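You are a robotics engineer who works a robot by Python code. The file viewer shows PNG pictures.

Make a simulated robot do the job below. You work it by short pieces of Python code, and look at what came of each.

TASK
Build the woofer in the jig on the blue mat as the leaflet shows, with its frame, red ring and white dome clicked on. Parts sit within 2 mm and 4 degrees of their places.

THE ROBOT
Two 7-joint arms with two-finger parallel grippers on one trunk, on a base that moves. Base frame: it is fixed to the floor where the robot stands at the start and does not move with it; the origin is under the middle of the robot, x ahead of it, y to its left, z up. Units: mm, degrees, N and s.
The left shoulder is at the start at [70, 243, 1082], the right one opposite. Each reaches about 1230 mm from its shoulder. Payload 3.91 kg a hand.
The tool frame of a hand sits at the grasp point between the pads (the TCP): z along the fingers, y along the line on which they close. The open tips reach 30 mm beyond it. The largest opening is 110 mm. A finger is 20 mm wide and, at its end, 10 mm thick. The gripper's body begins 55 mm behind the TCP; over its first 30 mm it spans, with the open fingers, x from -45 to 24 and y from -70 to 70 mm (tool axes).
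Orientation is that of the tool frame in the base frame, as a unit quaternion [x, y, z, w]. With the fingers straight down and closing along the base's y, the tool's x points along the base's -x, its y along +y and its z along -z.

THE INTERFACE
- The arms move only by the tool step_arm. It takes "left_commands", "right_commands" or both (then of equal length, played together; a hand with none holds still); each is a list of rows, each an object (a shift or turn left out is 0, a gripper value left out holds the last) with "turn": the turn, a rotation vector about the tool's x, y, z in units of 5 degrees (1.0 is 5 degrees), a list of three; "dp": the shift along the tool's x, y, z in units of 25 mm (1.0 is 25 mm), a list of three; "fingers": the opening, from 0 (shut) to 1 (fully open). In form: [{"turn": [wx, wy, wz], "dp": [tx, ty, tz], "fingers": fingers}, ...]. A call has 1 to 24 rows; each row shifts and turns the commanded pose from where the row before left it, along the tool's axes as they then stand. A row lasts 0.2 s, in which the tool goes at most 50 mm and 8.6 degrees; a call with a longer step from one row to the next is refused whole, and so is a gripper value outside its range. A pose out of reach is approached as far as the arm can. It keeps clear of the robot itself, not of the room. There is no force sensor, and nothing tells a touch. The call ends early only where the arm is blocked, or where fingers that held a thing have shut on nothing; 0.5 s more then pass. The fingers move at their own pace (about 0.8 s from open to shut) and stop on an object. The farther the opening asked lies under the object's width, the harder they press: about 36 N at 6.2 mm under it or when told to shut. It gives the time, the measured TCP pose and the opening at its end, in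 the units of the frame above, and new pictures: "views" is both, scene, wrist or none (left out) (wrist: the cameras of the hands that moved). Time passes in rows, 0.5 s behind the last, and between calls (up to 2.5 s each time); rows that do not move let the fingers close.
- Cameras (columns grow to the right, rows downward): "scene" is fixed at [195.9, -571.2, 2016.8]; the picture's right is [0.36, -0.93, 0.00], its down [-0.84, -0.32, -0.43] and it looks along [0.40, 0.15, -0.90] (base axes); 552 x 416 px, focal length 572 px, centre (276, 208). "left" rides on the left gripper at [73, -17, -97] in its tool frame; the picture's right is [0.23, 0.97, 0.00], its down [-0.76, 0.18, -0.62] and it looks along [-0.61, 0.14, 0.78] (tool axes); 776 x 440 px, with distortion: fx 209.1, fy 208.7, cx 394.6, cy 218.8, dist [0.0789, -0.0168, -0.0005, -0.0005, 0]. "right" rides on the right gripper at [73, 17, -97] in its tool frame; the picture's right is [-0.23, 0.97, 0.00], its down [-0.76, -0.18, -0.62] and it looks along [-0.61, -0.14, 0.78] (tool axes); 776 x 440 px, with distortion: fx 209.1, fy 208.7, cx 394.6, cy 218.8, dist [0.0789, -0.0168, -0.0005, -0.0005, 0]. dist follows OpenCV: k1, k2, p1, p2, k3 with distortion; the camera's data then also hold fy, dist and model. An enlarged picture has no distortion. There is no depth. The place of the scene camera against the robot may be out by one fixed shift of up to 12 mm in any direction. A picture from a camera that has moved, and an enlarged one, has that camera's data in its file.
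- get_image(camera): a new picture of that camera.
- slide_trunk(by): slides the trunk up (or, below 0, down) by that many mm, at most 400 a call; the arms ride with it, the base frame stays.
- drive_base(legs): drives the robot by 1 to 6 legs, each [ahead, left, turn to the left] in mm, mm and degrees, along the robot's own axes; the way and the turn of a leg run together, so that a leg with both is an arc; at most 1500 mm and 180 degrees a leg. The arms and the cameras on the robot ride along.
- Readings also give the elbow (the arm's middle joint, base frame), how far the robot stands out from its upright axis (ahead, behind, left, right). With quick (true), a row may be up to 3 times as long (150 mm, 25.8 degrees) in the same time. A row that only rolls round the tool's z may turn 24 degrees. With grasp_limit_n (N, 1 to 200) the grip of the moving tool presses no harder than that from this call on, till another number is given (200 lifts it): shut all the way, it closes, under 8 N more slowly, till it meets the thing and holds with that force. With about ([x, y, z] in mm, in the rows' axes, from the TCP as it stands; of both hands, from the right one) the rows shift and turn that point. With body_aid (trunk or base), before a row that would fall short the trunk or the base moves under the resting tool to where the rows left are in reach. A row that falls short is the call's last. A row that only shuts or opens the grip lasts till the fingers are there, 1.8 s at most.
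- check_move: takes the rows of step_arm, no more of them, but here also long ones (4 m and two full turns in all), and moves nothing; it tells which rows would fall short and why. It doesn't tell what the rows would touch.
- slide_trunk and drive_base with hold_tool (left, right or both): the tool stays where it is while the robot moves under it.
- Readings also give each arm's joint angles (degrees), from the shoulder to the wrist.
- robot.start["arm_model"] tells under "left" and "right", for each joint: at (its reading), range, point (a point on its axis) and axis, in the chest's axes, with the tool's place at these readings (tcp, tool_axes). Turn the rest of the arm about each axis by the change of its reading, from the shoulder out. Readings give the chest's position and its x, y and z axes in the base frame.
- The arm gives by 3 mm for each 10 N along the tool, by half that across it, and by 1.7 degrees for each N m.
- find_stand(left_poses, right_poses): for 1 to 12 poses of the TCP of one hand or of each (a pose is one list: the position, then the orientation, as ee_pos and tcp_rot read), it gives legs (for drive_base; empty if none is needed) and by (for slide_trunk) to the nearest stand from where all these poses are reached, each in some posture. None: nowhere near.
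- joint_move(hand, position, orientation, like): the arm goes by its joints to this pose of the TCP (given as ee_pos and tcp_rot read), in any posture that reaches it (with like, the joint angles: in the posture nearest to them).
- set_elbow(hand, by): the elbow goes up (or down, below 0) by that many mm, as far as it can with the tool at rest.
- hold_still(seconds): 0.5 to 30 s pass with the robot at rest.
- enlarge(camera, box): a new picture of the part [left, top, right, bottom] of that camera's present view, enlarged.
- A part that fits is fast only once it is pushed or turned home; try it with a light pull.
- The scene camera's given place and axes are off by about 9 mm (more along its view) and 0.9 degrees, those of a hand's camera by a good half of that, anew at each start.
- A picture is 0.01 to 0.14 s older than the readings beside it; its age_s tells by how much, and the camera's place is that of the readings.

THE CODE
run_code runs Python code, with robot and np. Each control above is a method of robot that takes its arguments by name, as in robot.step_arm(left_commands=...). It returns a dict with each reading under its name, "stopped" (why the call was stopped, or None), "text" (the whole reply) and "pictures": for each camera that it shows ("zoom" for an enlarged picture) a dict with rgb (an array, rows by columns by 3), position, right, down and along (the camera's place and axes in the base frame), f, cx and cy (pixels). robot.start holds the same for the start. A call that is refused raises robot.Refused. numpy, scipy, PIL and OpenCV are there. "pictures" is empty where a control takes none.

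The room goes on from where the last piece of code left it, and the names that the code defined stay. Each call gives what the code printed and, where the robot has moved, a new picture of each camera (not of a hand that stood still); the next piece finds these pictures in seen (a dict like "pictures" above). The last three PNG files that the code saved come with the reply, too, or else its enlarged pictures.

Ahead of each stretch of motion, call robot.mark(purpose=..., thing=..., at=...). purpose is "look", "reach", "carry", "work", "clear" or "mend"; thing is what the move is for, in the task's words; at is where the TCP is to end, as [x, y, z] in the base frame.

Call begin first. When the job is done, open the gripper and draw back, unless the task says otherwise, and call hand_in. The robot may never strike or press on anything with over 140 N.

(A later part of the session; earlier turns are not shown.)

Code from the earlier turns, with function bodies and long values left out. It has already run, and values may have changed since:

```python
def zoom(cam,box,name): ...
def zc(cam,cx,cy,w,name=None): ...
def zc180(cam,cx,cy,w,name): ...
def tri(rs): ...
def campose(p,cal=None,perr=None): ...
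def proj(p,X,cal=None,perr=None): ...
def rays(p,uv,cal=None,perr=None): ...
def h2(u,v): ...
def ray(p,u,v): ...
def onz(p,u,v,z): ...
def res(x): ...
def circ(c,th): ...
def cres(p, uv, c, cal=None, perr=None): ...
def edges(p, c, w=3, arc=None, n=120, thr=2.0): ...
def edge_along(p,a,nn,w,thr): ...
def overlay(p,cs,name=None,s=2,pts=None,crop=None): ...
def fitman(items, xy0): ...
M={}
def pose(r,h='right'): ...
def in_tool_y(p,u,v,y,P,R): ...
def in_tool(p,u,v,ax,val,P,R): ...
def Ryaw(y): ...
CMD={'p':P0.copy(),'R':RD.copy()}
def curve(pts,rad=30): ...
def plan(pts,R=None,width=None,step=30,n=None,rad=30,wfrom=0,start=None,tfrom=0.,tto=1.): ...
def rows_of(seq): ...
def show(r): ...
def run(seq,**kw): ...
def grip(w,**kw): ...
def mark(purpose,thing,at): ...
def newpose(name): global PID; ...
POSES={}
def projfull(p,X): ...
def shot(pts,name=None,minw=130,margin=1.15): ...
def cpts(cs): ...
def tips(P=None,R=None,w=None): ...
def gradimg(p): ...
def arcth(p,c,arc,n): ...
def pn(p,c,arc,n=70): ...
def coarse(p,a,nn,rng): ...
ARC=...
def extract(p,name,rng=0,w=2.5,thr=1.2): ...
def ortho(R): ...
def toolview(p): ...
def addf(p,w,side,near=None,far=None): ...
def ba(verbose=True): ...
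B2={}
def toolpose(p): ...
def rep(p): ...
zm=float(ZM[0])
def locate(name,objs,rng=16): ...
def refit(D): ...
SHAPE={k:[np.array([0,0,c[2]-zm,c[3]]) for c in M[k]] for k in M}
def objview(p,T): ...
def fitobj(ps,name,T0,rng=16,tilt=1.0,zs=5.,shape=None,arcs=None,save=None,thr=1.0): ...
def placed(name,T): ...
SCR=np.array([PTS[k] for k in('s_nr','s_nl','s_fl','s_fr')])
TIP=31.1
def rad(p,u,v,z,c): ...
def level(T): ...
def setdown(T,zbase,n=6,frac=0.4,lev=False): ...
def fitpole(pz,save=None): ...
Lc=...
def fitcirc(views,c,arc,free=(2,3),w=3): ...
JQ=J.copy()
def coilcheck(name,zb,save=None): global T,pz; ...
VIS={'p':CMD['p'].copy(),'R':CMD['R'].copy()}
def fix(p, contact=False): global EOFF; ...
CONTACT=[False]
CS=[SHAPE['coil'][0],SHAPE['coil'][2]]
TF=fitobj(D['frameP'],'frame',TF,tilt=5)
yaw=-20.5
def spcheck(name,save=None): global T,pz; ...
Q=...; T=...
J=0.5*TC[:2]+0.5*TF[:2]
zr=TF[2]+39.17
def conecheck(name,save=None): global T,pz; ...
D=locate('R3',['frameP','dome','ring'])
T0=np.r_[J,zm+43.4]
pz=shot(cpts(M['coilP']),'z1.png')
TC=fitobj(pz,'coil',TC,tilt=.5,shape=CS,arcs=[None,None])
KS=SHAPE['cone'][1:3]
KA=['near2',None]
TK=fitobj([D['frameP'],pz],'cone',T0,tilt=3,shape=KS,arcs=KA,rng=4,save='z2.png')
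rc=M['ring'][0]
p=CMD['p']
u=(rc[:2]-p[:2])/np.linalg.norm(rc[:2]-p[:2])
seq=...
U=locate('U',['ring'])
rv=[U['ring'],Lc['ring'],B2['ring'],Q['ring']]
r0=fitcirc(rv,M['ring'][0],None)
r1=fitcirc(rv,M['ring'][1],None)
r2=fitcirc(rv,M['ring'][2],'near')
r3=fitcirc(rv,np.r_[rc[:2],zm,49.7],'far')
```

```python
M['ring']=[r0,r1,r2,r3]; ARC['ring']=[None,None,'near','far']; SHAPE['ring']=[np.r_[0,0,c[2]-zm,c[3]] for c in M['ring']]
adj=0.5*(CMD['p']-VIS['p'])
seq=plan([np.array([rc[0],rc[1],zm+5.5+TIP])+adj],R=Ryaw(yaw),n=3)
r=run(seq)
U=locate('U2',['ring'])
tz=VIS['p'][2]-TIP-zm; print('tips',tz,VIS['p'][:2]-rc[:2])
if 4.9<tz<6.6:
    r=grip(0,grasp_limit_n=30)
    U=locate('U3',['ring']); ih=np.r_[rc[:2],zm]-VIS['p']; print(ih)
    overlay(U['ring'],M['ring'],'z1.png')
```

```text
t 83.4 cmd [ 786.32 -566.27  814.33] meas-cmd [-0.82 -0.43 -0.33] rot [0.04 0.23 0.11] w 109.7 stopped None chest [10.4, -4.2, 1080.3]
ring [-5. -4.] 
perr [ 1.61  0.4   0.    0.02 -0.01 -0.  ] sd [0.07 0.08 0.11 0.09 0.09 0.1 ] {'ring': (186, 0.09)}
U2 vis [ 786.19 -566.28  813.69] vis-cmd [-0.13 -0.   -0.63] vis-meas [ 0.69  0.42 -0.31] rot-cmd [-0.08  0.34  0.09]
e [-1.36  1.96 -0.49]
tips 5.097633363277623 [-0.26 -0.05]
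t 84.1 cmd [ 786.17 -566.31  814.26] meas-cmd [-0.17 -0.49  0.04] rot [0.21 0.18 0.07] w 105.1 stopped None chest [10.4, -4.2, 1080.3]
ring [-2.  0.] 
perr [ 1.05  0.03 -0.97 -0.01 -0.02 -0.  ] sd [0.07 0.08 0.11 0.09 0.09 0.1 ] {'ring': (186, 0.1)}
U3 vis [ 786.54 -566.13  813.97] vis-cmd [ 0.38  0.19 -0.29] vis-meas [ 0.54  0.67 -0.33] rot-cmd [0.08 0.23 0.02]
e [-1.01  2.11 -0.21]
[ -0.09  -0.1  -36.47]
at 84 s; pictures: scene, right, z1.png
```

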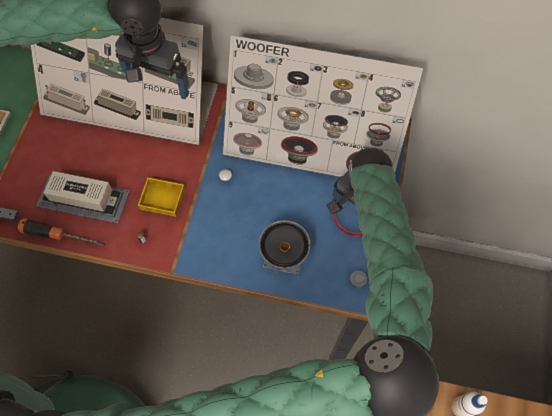

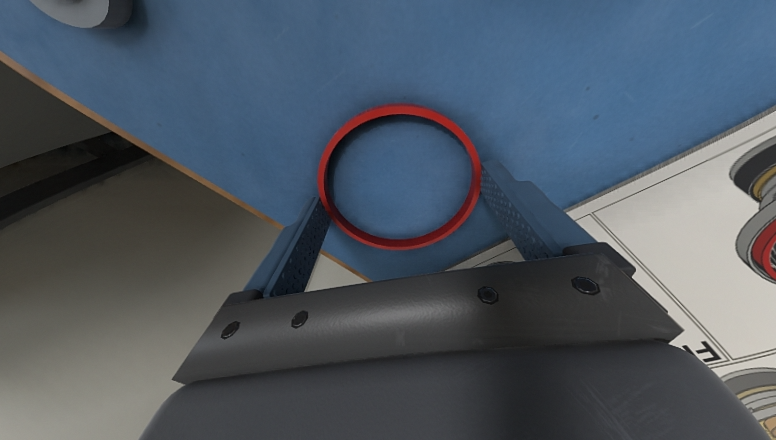

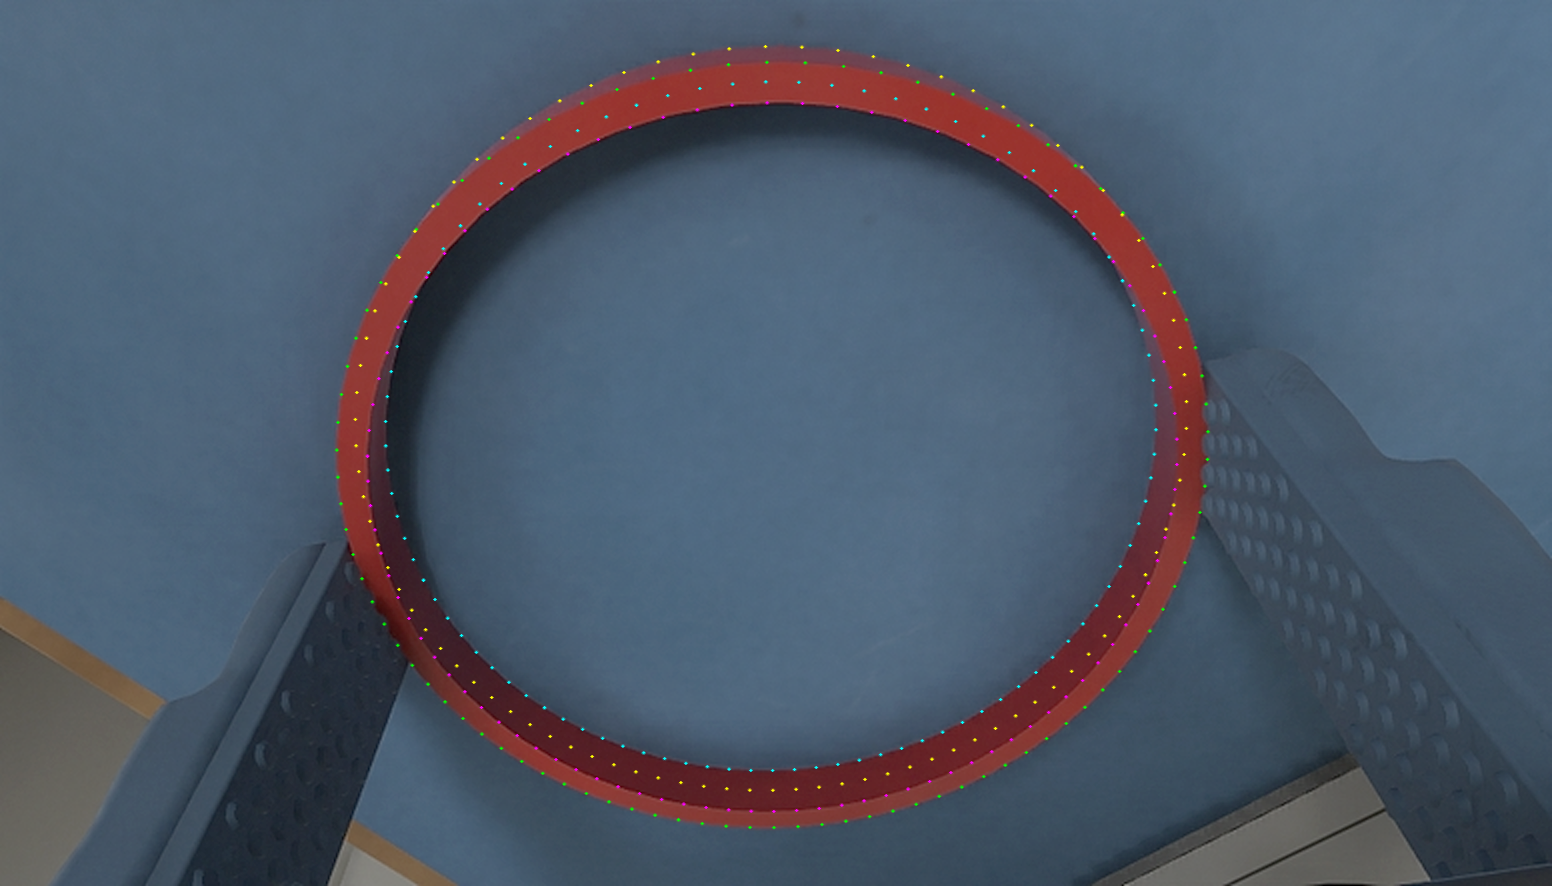

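```python
del M['ring']
J=TF[:2].copy(); E=J-ih[:2]; p=CMD['p']; zs=TK[2]+16.43
mark('carry','red ring',[E[0],E[1],zs-ih[2]])
u=(E-p[:2])/np.linalg.norm(E-p[:2])
seq=plan([[p[0],p[1],p[2]+45],np.r_[p[:2]+u*45,p[2]+84],[E[0],E[1],p[2]+84],[E[0],E[1],zr+4-ih[2]]],R=Ryaw(yaw),step=17,rad=22)
r=run(seq+seq[-1:])
ARC['frameP']=['near','near','near']
def ringcheck(name,save=None,objs=('coilP','coneP','dome')):
    global T,pz
    D=locate(name,list(objs))
    T0=VIS['p']+ih
    pz=shot(cpts(placed('ring',T0)+M['frameP'][:1]),save)
    T=fitobj(pz,'ring',T0,tilt=3,rng=6); print('in hand',T[:3]-VIS['p'],'over seat',T[2]-zs,'tips over rim',VIS['p'][2]-TIP-zr)
    print((proj(pz,SCR[1:2])+.5)*2-.5); return D
D=ringcheck('W','z1.png')
```

```text
t 87.7 cmd [ 634.36 -440.74  882.31] meas-cmd [-0.86 -0.36  1.89] rot [ 0.   -0.    0.11] w 105.0 stopped None chest [10.5, -3.4, 1083.0]
coilP [3. 1.] coneP [2. 1.] dome [ 6. -2.] 
perr [-0.13 -0.56 -0.59  0.07 -0.05 -0.03] sd [0.08 0.07 0.15 0.05 0.08 0.03] {'coilP': (140, 0.08), 'coneP': (105, 0.17), 'dome': (58, 0.11)}
W vis [ 633.83 -440.17  883.36] vis-cmd [-0.53  0.56  1.05] vis-meas [ 0.33  0.93 -0.84] rot-cmd [0.04 0.12 0.02]
e [-1.77  2.55  1.23]
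ring xy-J [-0.41  0.56] base z 69.46 tilt [ 0.06 -0.21] sd [0.05 0.05 0.12 0.15 0.15] [(119, 0.02, 0.1), (120, 0.01, 0.07), (40, -0.17, 0.19), (40, 0.02, 0.07)]
in hand [  0.03  -0.1  -36.4 ] over seat 9.769321507671975 tips over rim 10.421325151830615
[[785.17  24.23]]
at 88 s; pictures: scene, right, z1.png
```

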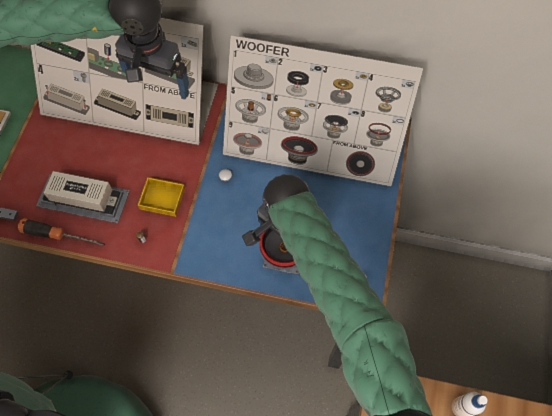

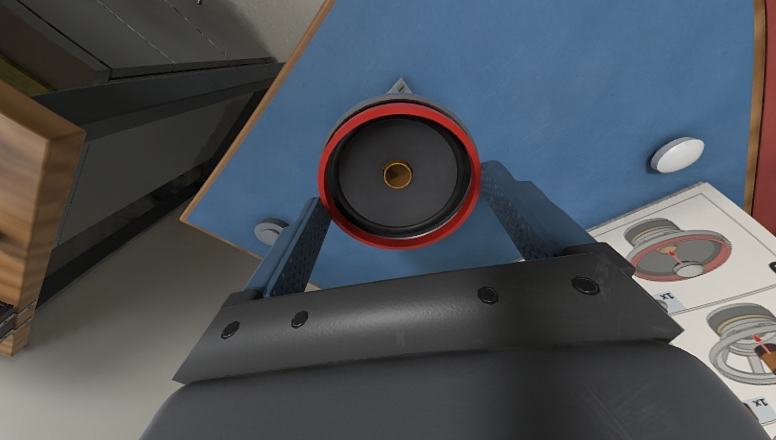

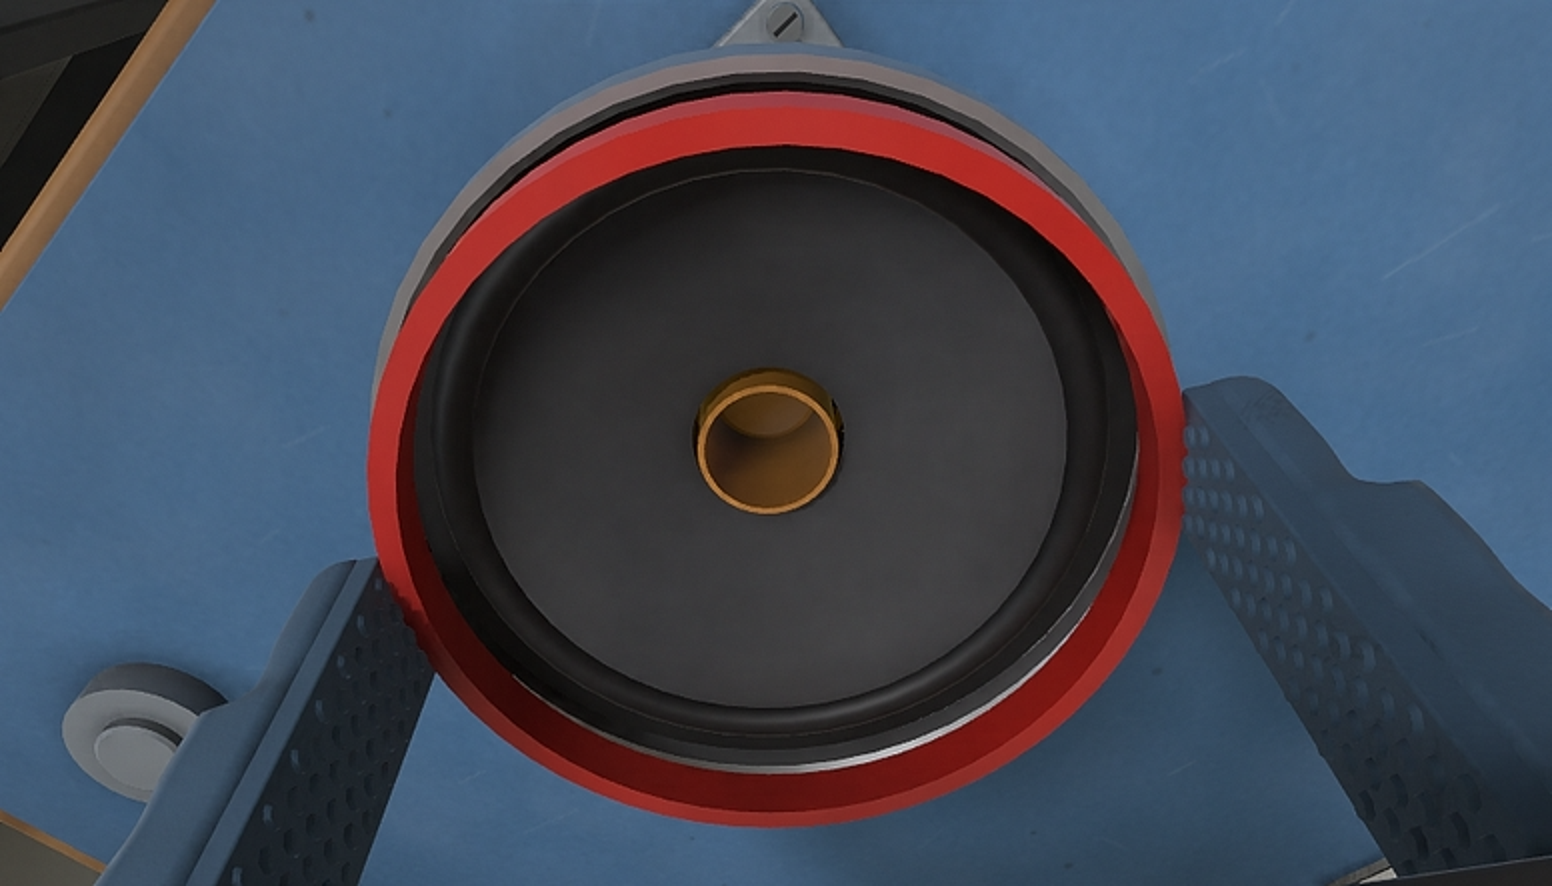

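```python
ih=T[:3]-VIS['p']; E=J-ih[:2]
seq=plan([[E[0],E[1],zs+6-ih[2]],[E[0],E[1],zs+1.6-ih[2]]],R=Ryaw(yaw),n=4,rad=1)
r=run(seq); CONTACT[0]=True
D=ringcheck('W2')
if T[2]-zs<3 and np.linalg.norm(T[:2]-J)<1 and np.abs(T[3:]).max()<1:
    mark('work','red ring',[E[0],E[1],zs-ih[2]])
    r=run(plan([[E[0],E[1],zs-6-ih[2]]],n=5))
    D=ringcheck('W3','z1.png')
```

```text
t 88.8 cmd [ 634.24 -440.74  875.19] meas-cmd [-1.34  0.74  1.11] rot [-0.   -0.    0.11] w 105.0 stopped None chest [10.5, -3.3, 1083.0]
coilP [2. 1.] coneP [1. 0.] dome [ 3. -3.] 
perr [-0.09 -0.3  -0.41  0.1  -0.05 -0.08] sd [0.07 0.07 0.13 0.05 0.08 0.02] {'coilP': (140, 0.08), 'coneP': (105, 0.1), 'dome': (58, 0.09)}
W2 vis [ 633.75 -440.71  875.22] vis-cmd [-0.48  0.03  0.03] vis-meas [ 0.85 -0.71 -1.08] rot-cmd [ 0.02 -0.02  0.04]
e [-2.03  2.19  0.79]
ring xy-J [-0.39  0.01] base z 61.3 tilt [ 0.03 -0.32] sd [0.06 0.05 0.13 0.15 0.15] [(120, -0.06, 0.12), (120, -0.01, 0.08), (40, 0.07, 0.2), (40, 0.14, 0.14)]
in hand [  0.13  -0.12 -36.42] over seat 1.6072717604631634 tips over rim 2.278251441372049
[[788.48  18.19]]
t 90.0 cmd [ 634.24 -440.74  867.59] meas-cmd [ 0.26 -0.46  7.81] rot [-0.13 -0.09  0.11] w 105.0 stopped None chest [7.2, -3.3, 1082.1]
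coilP [-7.  1.] coneP [-4.  0.] dome [-2. -1.] 
perr [ 0.71  0.5  -0.64  0.06 -0.02 -0.02] sd [0.08 0.07 0.14 0.05 0.08 0.02] {'coilP': (140, 0.11), 'coneP': (105, 0.22), 'dome': (58, 0.11)}
W3 vis [ 634.12 -440.63  873.79] vis-cmd [-0.12  0.11  6.2 ] vis-meas [-0.38  0.57 -1.61] rot-cmd [-0.11 -0.11  0.05]
e [-1.67  2.27  6.96]
ring xy-J [0.01 0.03] base z 59.87 tilt [ 0.02 -0.12] sd [0.06 0.05 0.13 0.16 0.15] [(120, -0.06, 0.1), (120, -0.01, 0.09), (40, 0.02, 0.25), (40, 0.44, 0.46)]
in hand [  0.16  -0.18 -36.42] over seat 0.1828012400027319 tips over rim 0.8478049934914225
[[788.85  17.24]]
at 90 s; pictures: scene, right, z1.png
```

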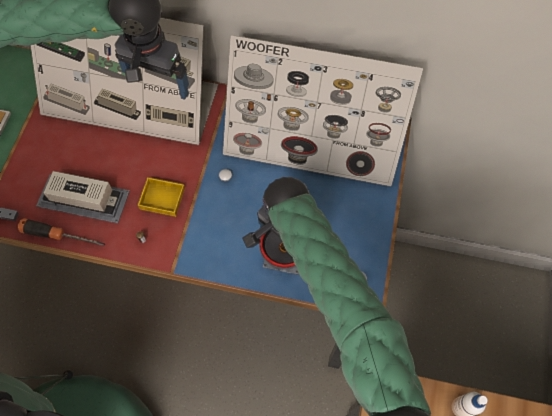

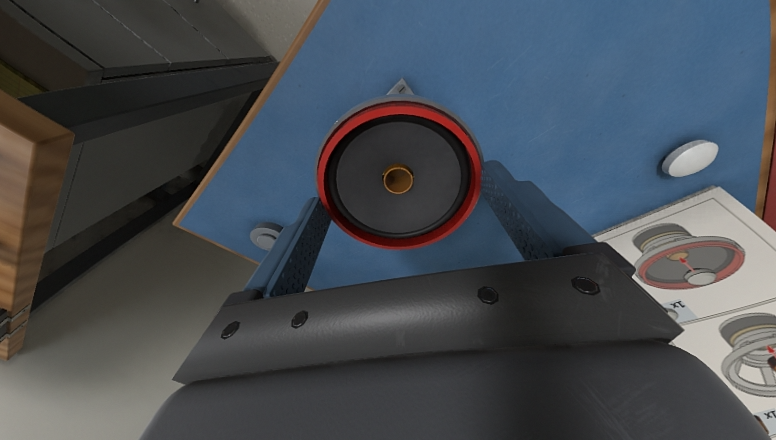

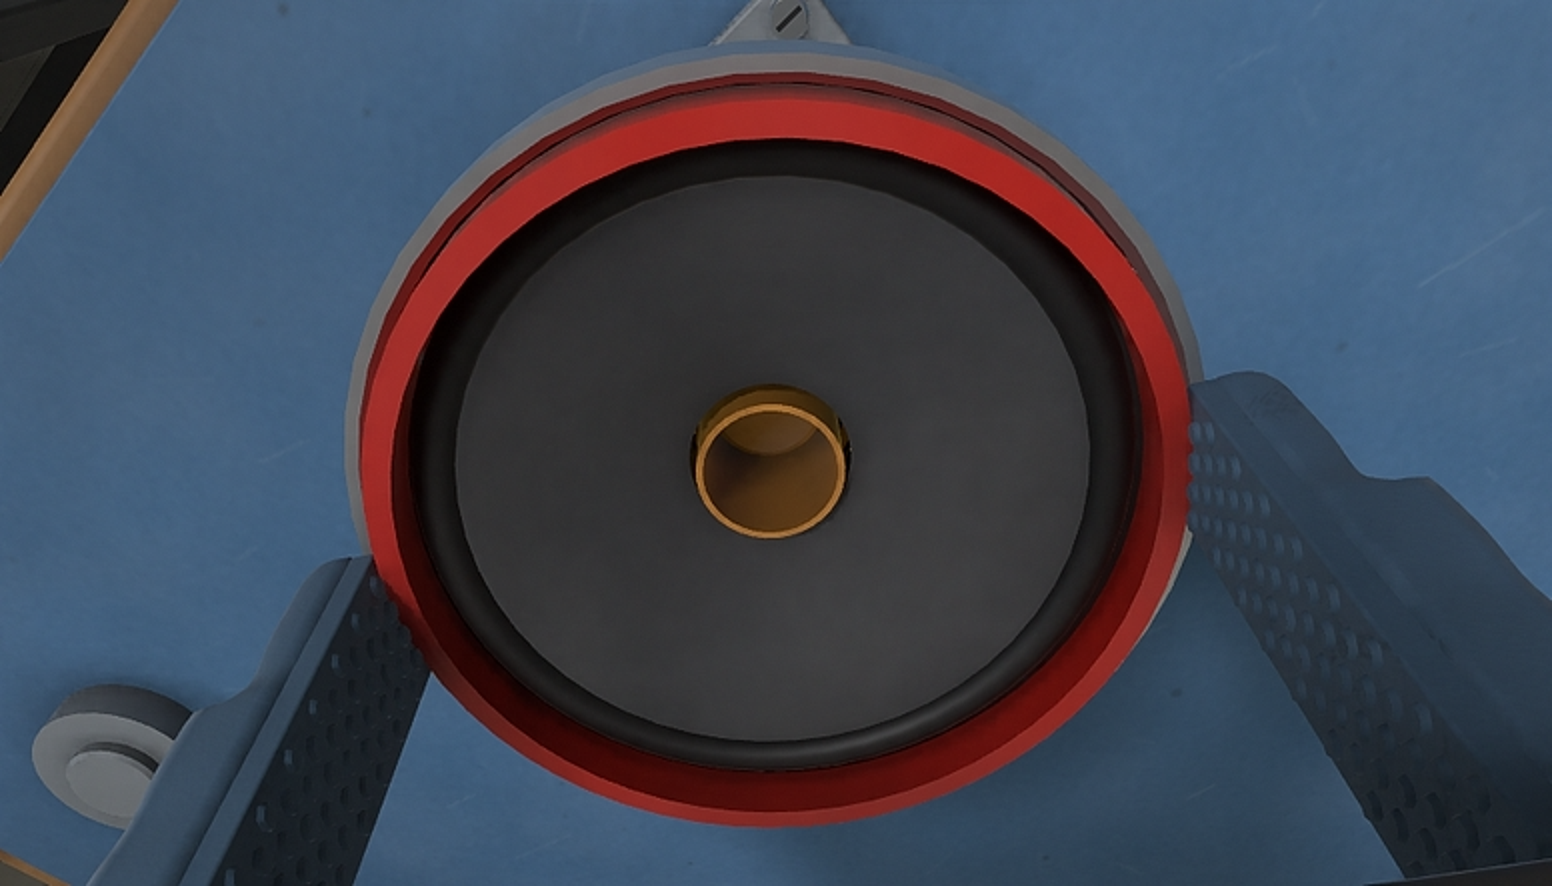

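```python
mark('work','red ring',[E[0],E[1],zs+1.5-ih[2]])
r=run(plan([[E[0],E[1],zs+2.0-ih[2]]],n=4))
D=ringcheck('W4','z1.png',objs=('coilP','dome'))
Tk=fitobj(pz,'cone',TK+[0,0,1,0,0],tilt=3,shape=KS,arcs=KA,rng=4)
Tf=fitobj(pz,'frame',np.r_[T[:2],TF[2]+1,T[3:]],tilt=.1,shape=SHAPE['frame2'][:3],arcs=['near2','near','near'],rng=3)
print('rise ring',T[2]-zm-59.87,'cone',Tk[2]-TK[2],'frame',Tf[2]-TF[2])
```

```text
t 91.0 cmd [ 634.24 -440.74  875.59] meas-cmd [ 0.16 -0.16  0.01] rot [-0.   -0.    0.11] w 105.0 stopped None chest [10.9, -4.0, 1082.5]
coilP [-5. -1.] dome [ 0. -1.] 
perr [ 0.69  0.2  -0.67  0.06 -0.01  0.02] sd [0.1  0.1  0.22 0.06 0.09 0.03] {'coilP': (140, 0.11), 'dome': (58, 0.09)}
W4 vis [ 633.94 -440.54  874.12] vis-cmd [-0.29  0.2  -1.47] vis-meas [-0.46  0.36 -1.48] rot-cmd [-0.06 -0.02  0.07]
e [-1.84  2.36 -0.71]
ring xy-J [-0.21  0.14] base z 60.22 tilt [ 0.02 -0.18] sd [0.06 0.05 0.13 0.16 0.15] [(120, -0.05, 0.11), (120, -0.01, 0.09), (40, 0.08, 0.24), (40, 0.29, 0.36)]
in hand [  0.11  -0.16 -36.4 ] over seat 0.5293512295584151 tips over rim 1.178789975579889
[[789.13  17.38]]
cone xy-J [-0.86  0.08] base z 43.46 tilt [-0.14 -0.52] sd [0.14 0.09 0.23 0.31 0.31] [(59, 0.23, 0.24), (120, -0.0, 0.14)]
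frame xy-J [-0.12  0.14] base z 25.2 tilt [ 0.02 -0.17] sd [0.08 0.08 0.26 0.1  0.1 ] [(60, 0.04, 0.18), (40, -0.26, 0.37), (40, 0.15, 0.22)]
rise ring 0.34962767532579875 cone 0.2016463073932755 frame 0.02617439272194133
at 91 s; pictures: scene, z1.png
```

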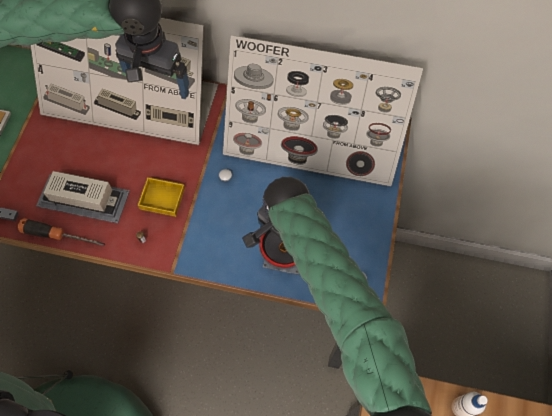

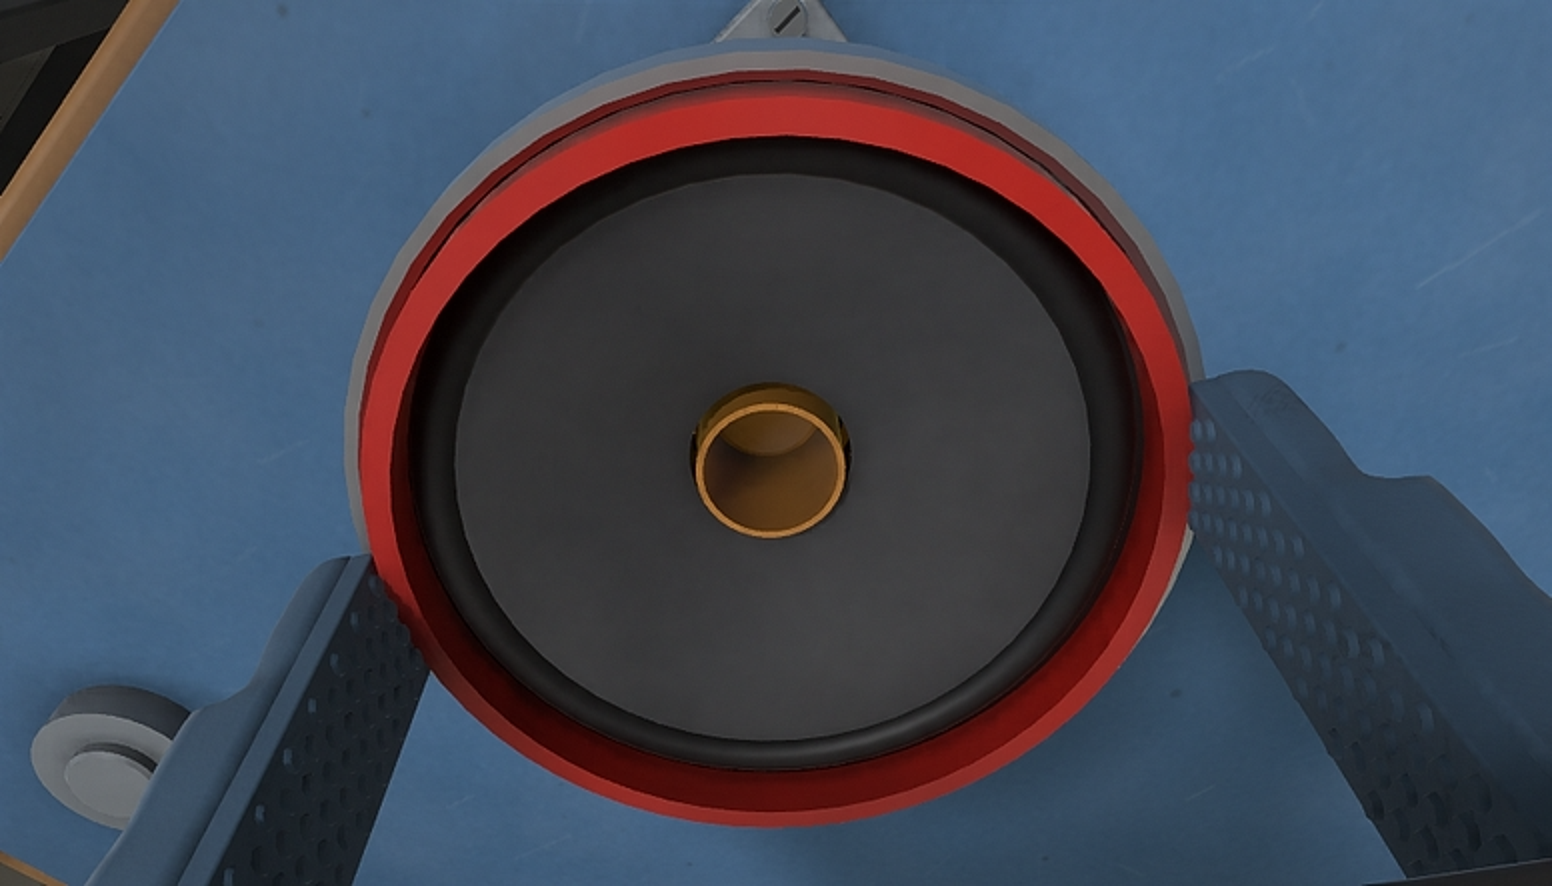

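```python
r=run(plan([CMD['p']+[0,0,1.2]],n=2))
D=ringcheck('W5','z1.png',objs=('coilP','dome'))
dz=T[2]-zm-59.87
Tk=fitobj(pz,'cone',TK+[0,0,dz/2,0,0],tilt=3,shape=KS,arcs=KA,rng=4)
Tf=fitobj(pz,'frame',np.r_[T[:2],TF[2]+dz/2,T[3:]],tilt=.1,shape=SHAPE['frame2'][:3],arcs=['near2','near','near'],rng=3)
print('rise ring',dz,'cone',Tk[2]-TK[2],'frame',Tf[2]-TF[2])
```

```text
t 91.7 cmd [ 634.24 -440.74  876.79] meas-cmd [-1.54  0.54  0.21] rot [-0.   -0.    0.11] w 105.0 stopped None chest [10.8, -3.9, 1082.8]
coilP [ 1. -3.] dome [-6. -4.] 
perr [-0.04 -0.24  0.6   0.1  -0.05 -0.01] sd [0.1  0.1  0.23 0.06 0.09 0.03] {'coilP': (140, 0.09), 'dome': (58, 0.09)}
W5 vis [ 633.76 -440.77  875.77] vis-cmd [-0.47 -0.04 -1.02] vis-meas [ 1.06 -0.57 -1.23] rot-cmd [-0.01 -0.05  0.13]
e [-2.02  2.12 -0.26]
ring xy-J [-0.37 -0.08] base z 61.85 tilt [ 0.07 -0.21] sd [0.06 0.05 0.13 0.16 0.15] [(120, -0.06, 0.12), (120, -0.01, 0.08), (40, 0.11, 0.25), (40, 0.51, 0.51)]
in hand [  0.13  -0.14 -36.42] over seat 2.1636454785872274 tips over rim 2.832558345523694
[[789.    18.54]]
cone xy-J [-1.01 -0.14] base z 45.08 tilt [-0.12 -0.54] sd [0.14 0.09 0.23 0.31 0.31] [(60, 0.23, 0.26), (120, -0.0, 0.14)]
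frame xy-J [-0.27 -0.04] base z 26.82 tilt [ 0.07 -0.2 ] sd [0.08 0.08 0.26 0.1  0.1 ] [(60, 0.03, 0.16), (40, -0.23, 0.37), (40, 0.18, 0.19)]
rise ring 1.9839219243546111 cone 1.823480830218955 frame 1.643544284994391
at 92 s; pictures: scene, z1.png
```

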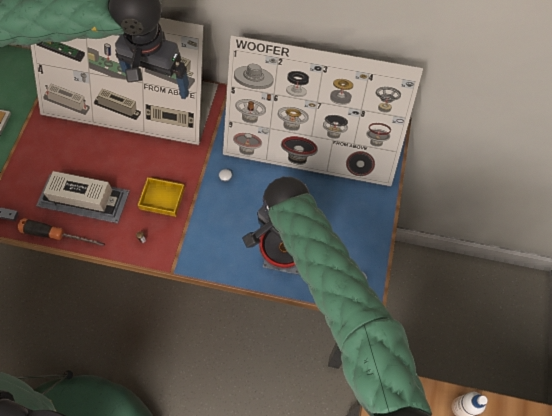

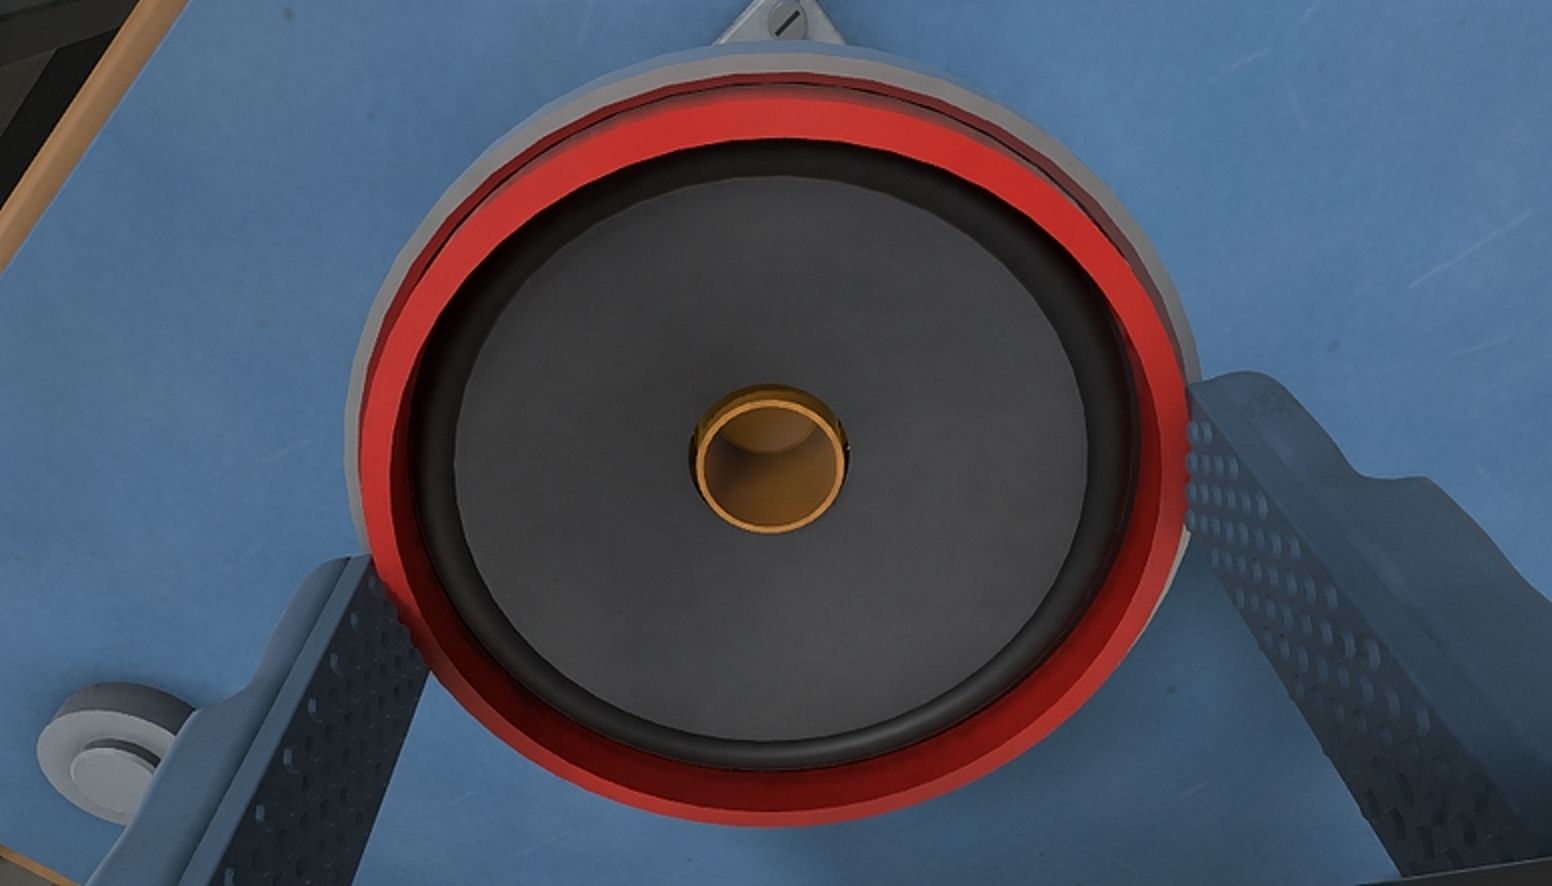

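```python
p1=np.array([E[0]+0.1,E[1]-0.35,zs-0.2-ih[2]])
mark('clear','red ring',p1)
seq=plan([p1],n=3)
r=run(seq+[(p1,CMD['R'],110)]); CONTACT[0]=False
D=locate('W6',['coilP','dome'])
pz=shot(cpts(placed('ring',np.r_[J,zs])+M['frameP'][:1]),'z1.png')
TR=fitobj(pz,'ring',np.r_[J,zs],tilt=3,rng=6)
Tk=fitobj(pz,'cone',TK,tilt=3,shape=KS,arcs=KA,rng=4)
print((proj(pz,SCR[1:2])+.5)*2-.5, 'ring vs pole',TR[:2]-JQ)
dc=M['dome'][0]; p=CMD['p']; u=(dc[:2]-p[:2])/np.linalg.norm(dc[:2]-p[:2])
seq=plan([[p[0],p[1],zm+88+TIP],np.r_[dc[:2]-u*120,zm+84+TIP],[dc[0],dc[1],zm+38+TIP],[dc[0],dc[1],zm+16+TIP]],R=Ryaw(yaw),width=42,wfrom=3,step=21,rad=25)
print(robot.check_move(right_commands=rows_of(seq))['text'])
```

```text
t 92.7 cmd [ 634.34 -441.09  873.39] meas-cmd [-1.24  0.29  1.21] rot [ 0.16 -0.38  0.11] w 110.3 stopped None chest [10.4, -3.7, 1082.9]
coilP [ 6. -1.] dome [11. -3.] 
perr [ 0.07 -0.94 -0.78  0.05 -0.03 -0.02] sd [0.1  0.1  0.22 0.06 0.09 0.03] {'coilP': (140, 0.11), 'dome': (58, 0.08)}
W6 vis [ 633.72 -441.09  873.06] vis-cmd [-0.62 -0.   -0.33] vis-meas [ 0.62 -0.29 -1.54] rot-cmd [ 0.14 -0.3   0.1 ]
e [-2.17  2.16  0.43]
ring xy-J [ 0.13 -0.56] base z 60.25 tilt [ 0.24 -0.18] sd [0.06 0.05 0.12 0.15 0.15] [(120, -0.06, 0.1), (120, 0.01, 0.09), (40, 0.0, 0.33), (40, 0.26, 0.35)]
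cone xy-J [-0.51 -0.56] base z 43.48 tilt [ 0.09 -0.49] sd [0.14 0.09 0.23 0.3  0.3 ] [(60, 0.21, 0.23), (120, 0.01, 0.13)]
[[787.42  16.09]] ring vs pole [0.39 0.04]
every row is in reach
at 93 s; pictures: scene, right, z1.png
```

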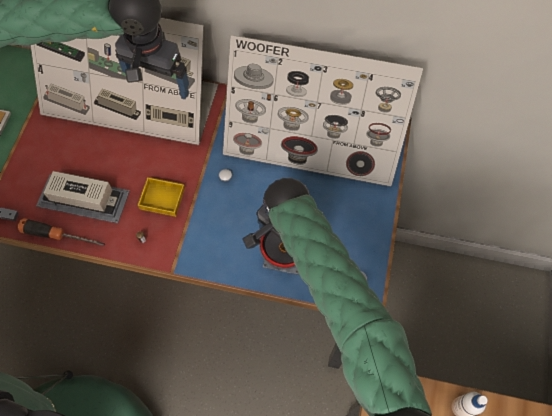

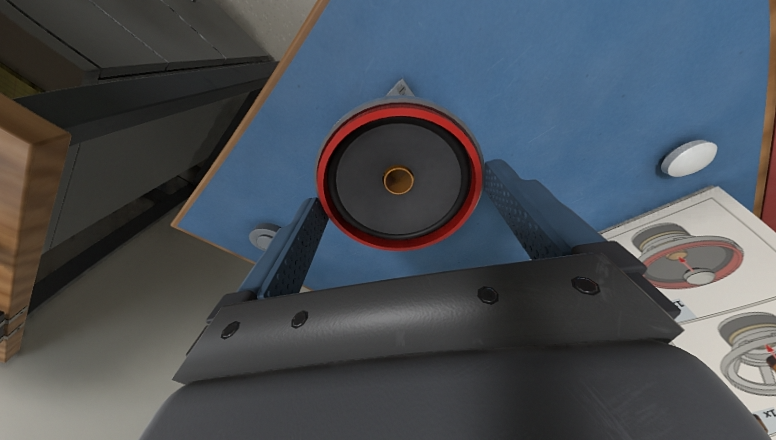

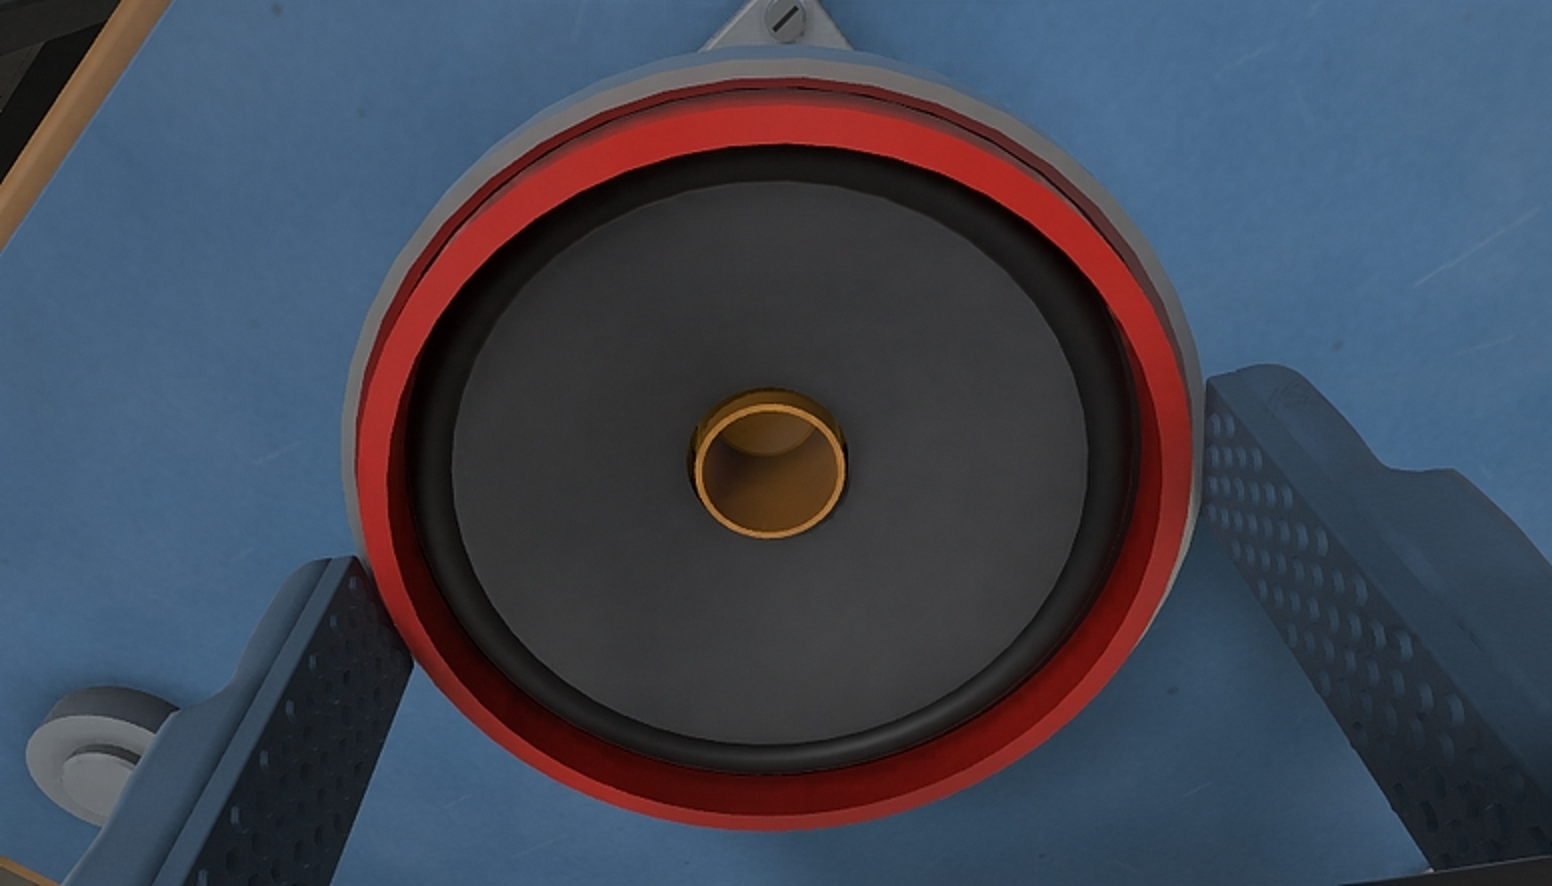

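```python
M['ringP']=placed('ring',TR)[:2]; ARC['ringP']=[None,None]; TK=Tk; M['coneP']=[c+np.r_[TK[:3],0] for c in KS]
mark('reach','white dome',[dc[0],dc[1],zm+8.6+TIP])
r=run(seq+seq[-1:])
ARC['dome']=[None,'near']
X=locate('X',['dome'])
overlay(X['dome'],M['dome'],'z1.png'); print(VIS['p'][:2]-dc[:2],VIS['p'][2]-zm-TIP)
ps=shot(cpts(M['ringP']+M['magP']),'z2.png')
```

```text
t 95.9 cmd [ 772.85 -237.07  824.6 ] meas-cmd [0.15 0.17 1.5 ] rot [ 0.25  0.07 -0.12] w 41.7 stopped None chest [12.5, -1.6, 1082.1]
dome [-10.   2.] 
perr [ 0.55  0.98 -0.34  0.01 -0.01 -0.  ] sd [0.11 0.09 0.21 0.1  0.1  0.1 ] {'dome': (93, 0.14)}
X vis [ 773.52 -235.44  824.57] vis-cmd [ 0.67  1.63 -0.02] vis-meas [ 0.52  1.46 -1.53] rot-cmd [ 0.07  0.12 -0.02]
e [-1.04  3.63  0.42]
[0.67 1.63] 15.975481404474088
at 96 s; pictures: scene, right, z1.png, z2.png
```

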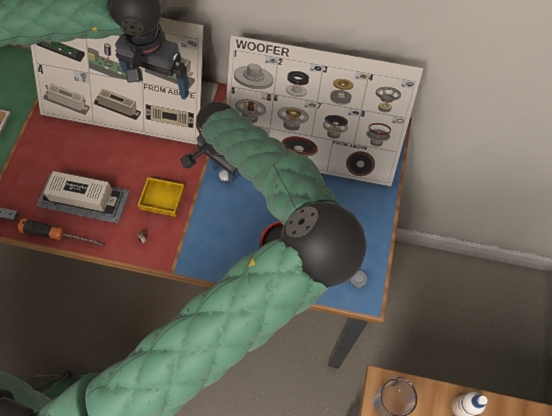

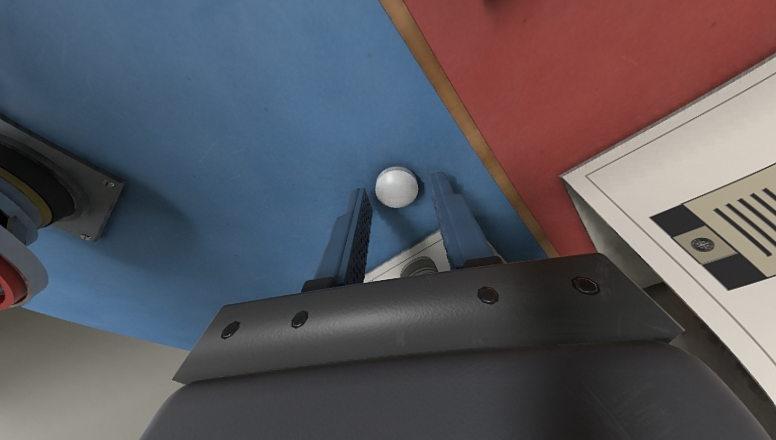

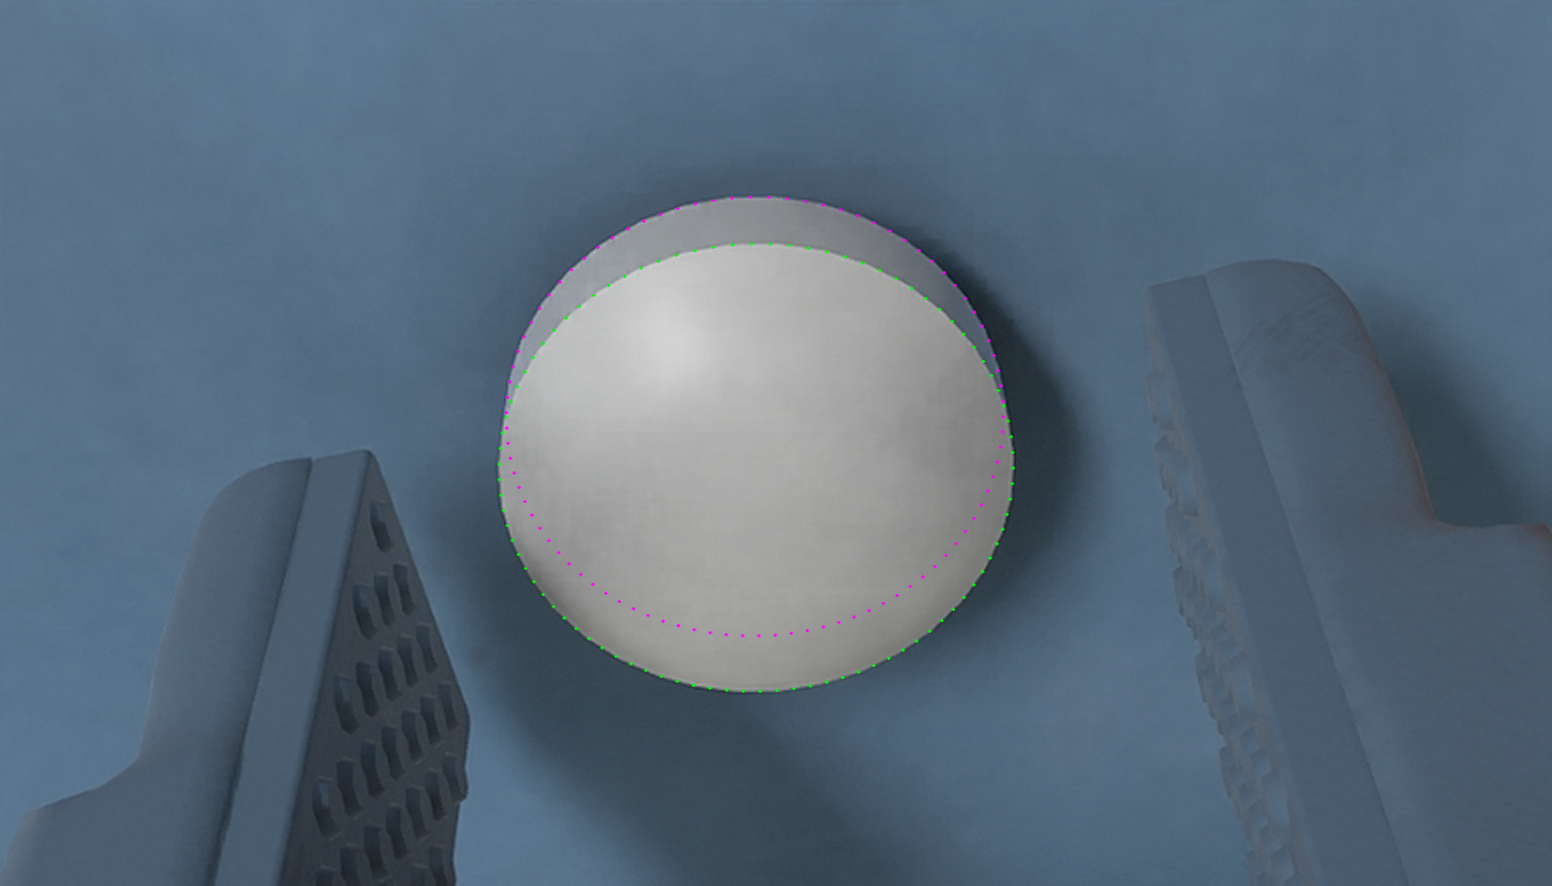

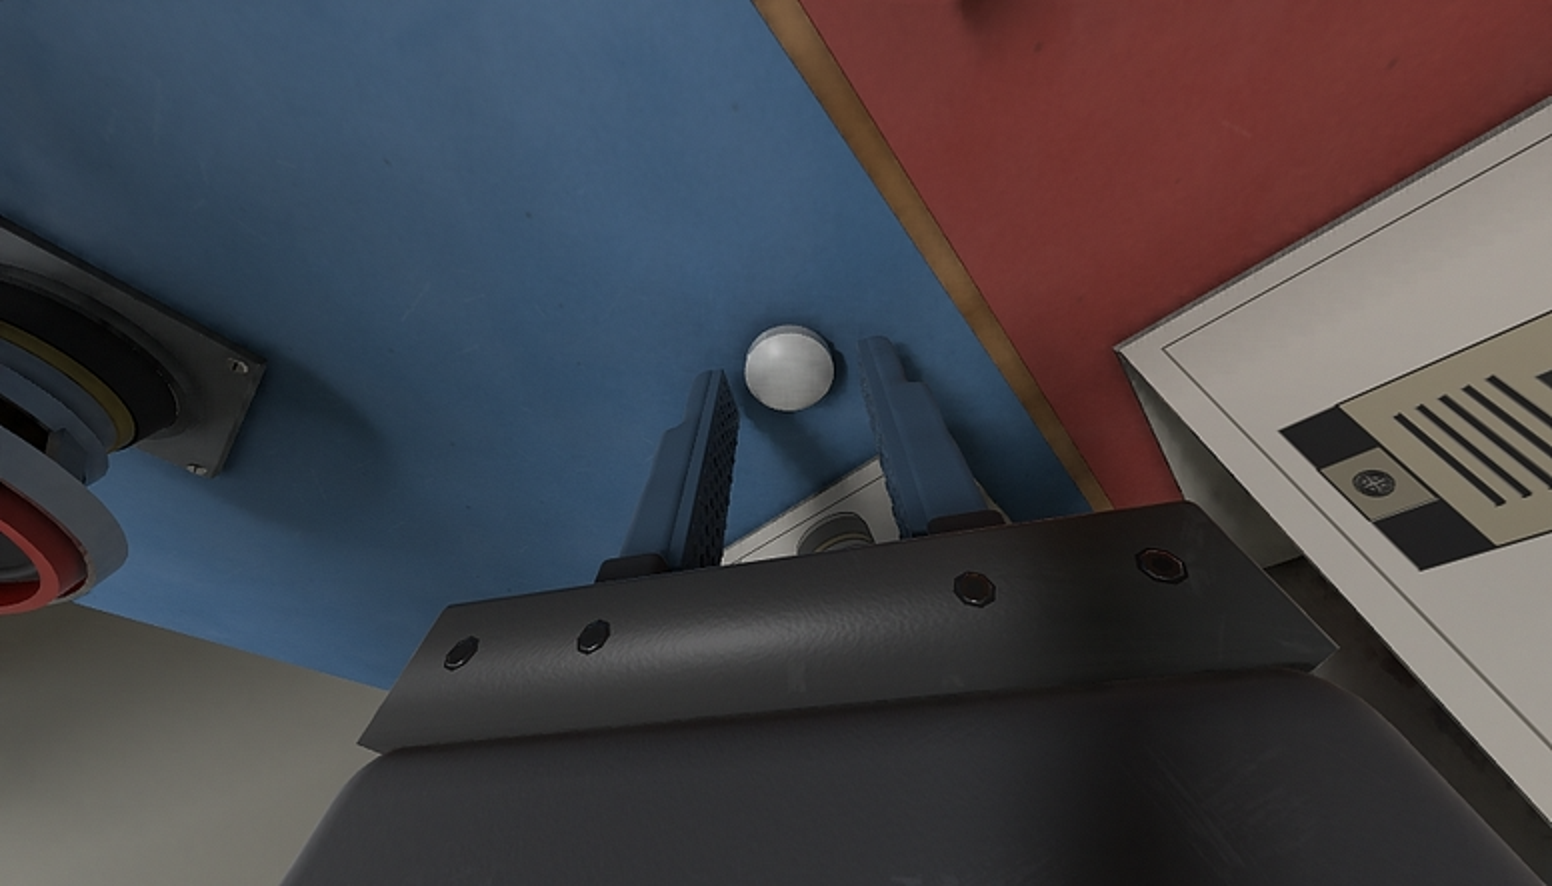

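```python
ps=zc('right',100.1,205,200); ps.update(cam='right',pid=PID,tcp=POSES[PID]['meas'])
overlay(ps,[np.r_[JQ,zm+9.05,29.62],np.r_[JQ,zm+21.05,29.62],np.r_[TR[:2],zm+21.05,28.13],np.r_[TR[:2],zm+25.05,28.13]],'z2.png')
adj=0.6*(CMD['p']-VIS['p'])
seq=plan([np.array([dc[0],dc[1],zm+8.5+TIP])+adj],R=Ryaw(yaw),n=3)
r=run(seq)
X=locate('X2',['dome'])
tz=VIS['p'][2]-TIP-zm; print('tips',tz,VIS['p'][:2]-dc[:2])
if 7.5<tz<9.3:
    r=grip(0,grasp_limit_n=20)
    X=locate('X3',['dome']); ih=np.r_[dc[:2],zm]-VIS['p']; print(ih)
    overlay(X['dome'],M['dome'],'z1.png')
```

```text
t 96.8 cmd [ 772.72 -237.69  817.11] meas-cmd [-0.62  0.69  1.09] rot [ 0.13  0.09 -0.12] w 41.7 stopped None chest [12.4, -1.5, 1082.1]
dome [-7.  1.] 
perr [ 0.08  0.84  0.54  0.   -0.01  0.  ] sd [0.1  0.08 0.2  0.1  0.1  0.1 ] {'dome': (93, 0.14)}
X2 vis [ 772.74 -236.12  817.16] vis-cmd [0.02 1.57 0.05] vis-meas [ 0.64  0.88 -1.04] rot-cmd [ 0.08  0.1  -0.07]
e [-1.24  4.16  0.49]
tips 8.563251845092509 [-0.11  0.95]
t 98.0 cmd [ 772.64 -237.48  817.14] meas-cmd [-1.24 -0.52  0.86] rot [-0.07 -0.27 -0.09] w 28.6 stopped None chest [12.2, -1.6, 1082.1]
dome [-5. -9.] 
perr [ 1.51 -0.25 -0.78  0.03 -0.01 -0.  ] sd [0.13 0.1  0.27 0.1  0.1  0.1 ] {'dome': (93, 0.47)}
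X3 vis [ 772.67 -236.78  816.41] vis-cmd [ 0.03  0.69 -0.73] vis-meas [ 1.27  1.22 -1.59] rot-cmd [-0.14 -0.22 -0.15]
e [-1.3   3.5  -0.26]
[  0.18  -0.29 -38.91]
at 98 s; pictures: scene, right, z2.png, z1.png
```

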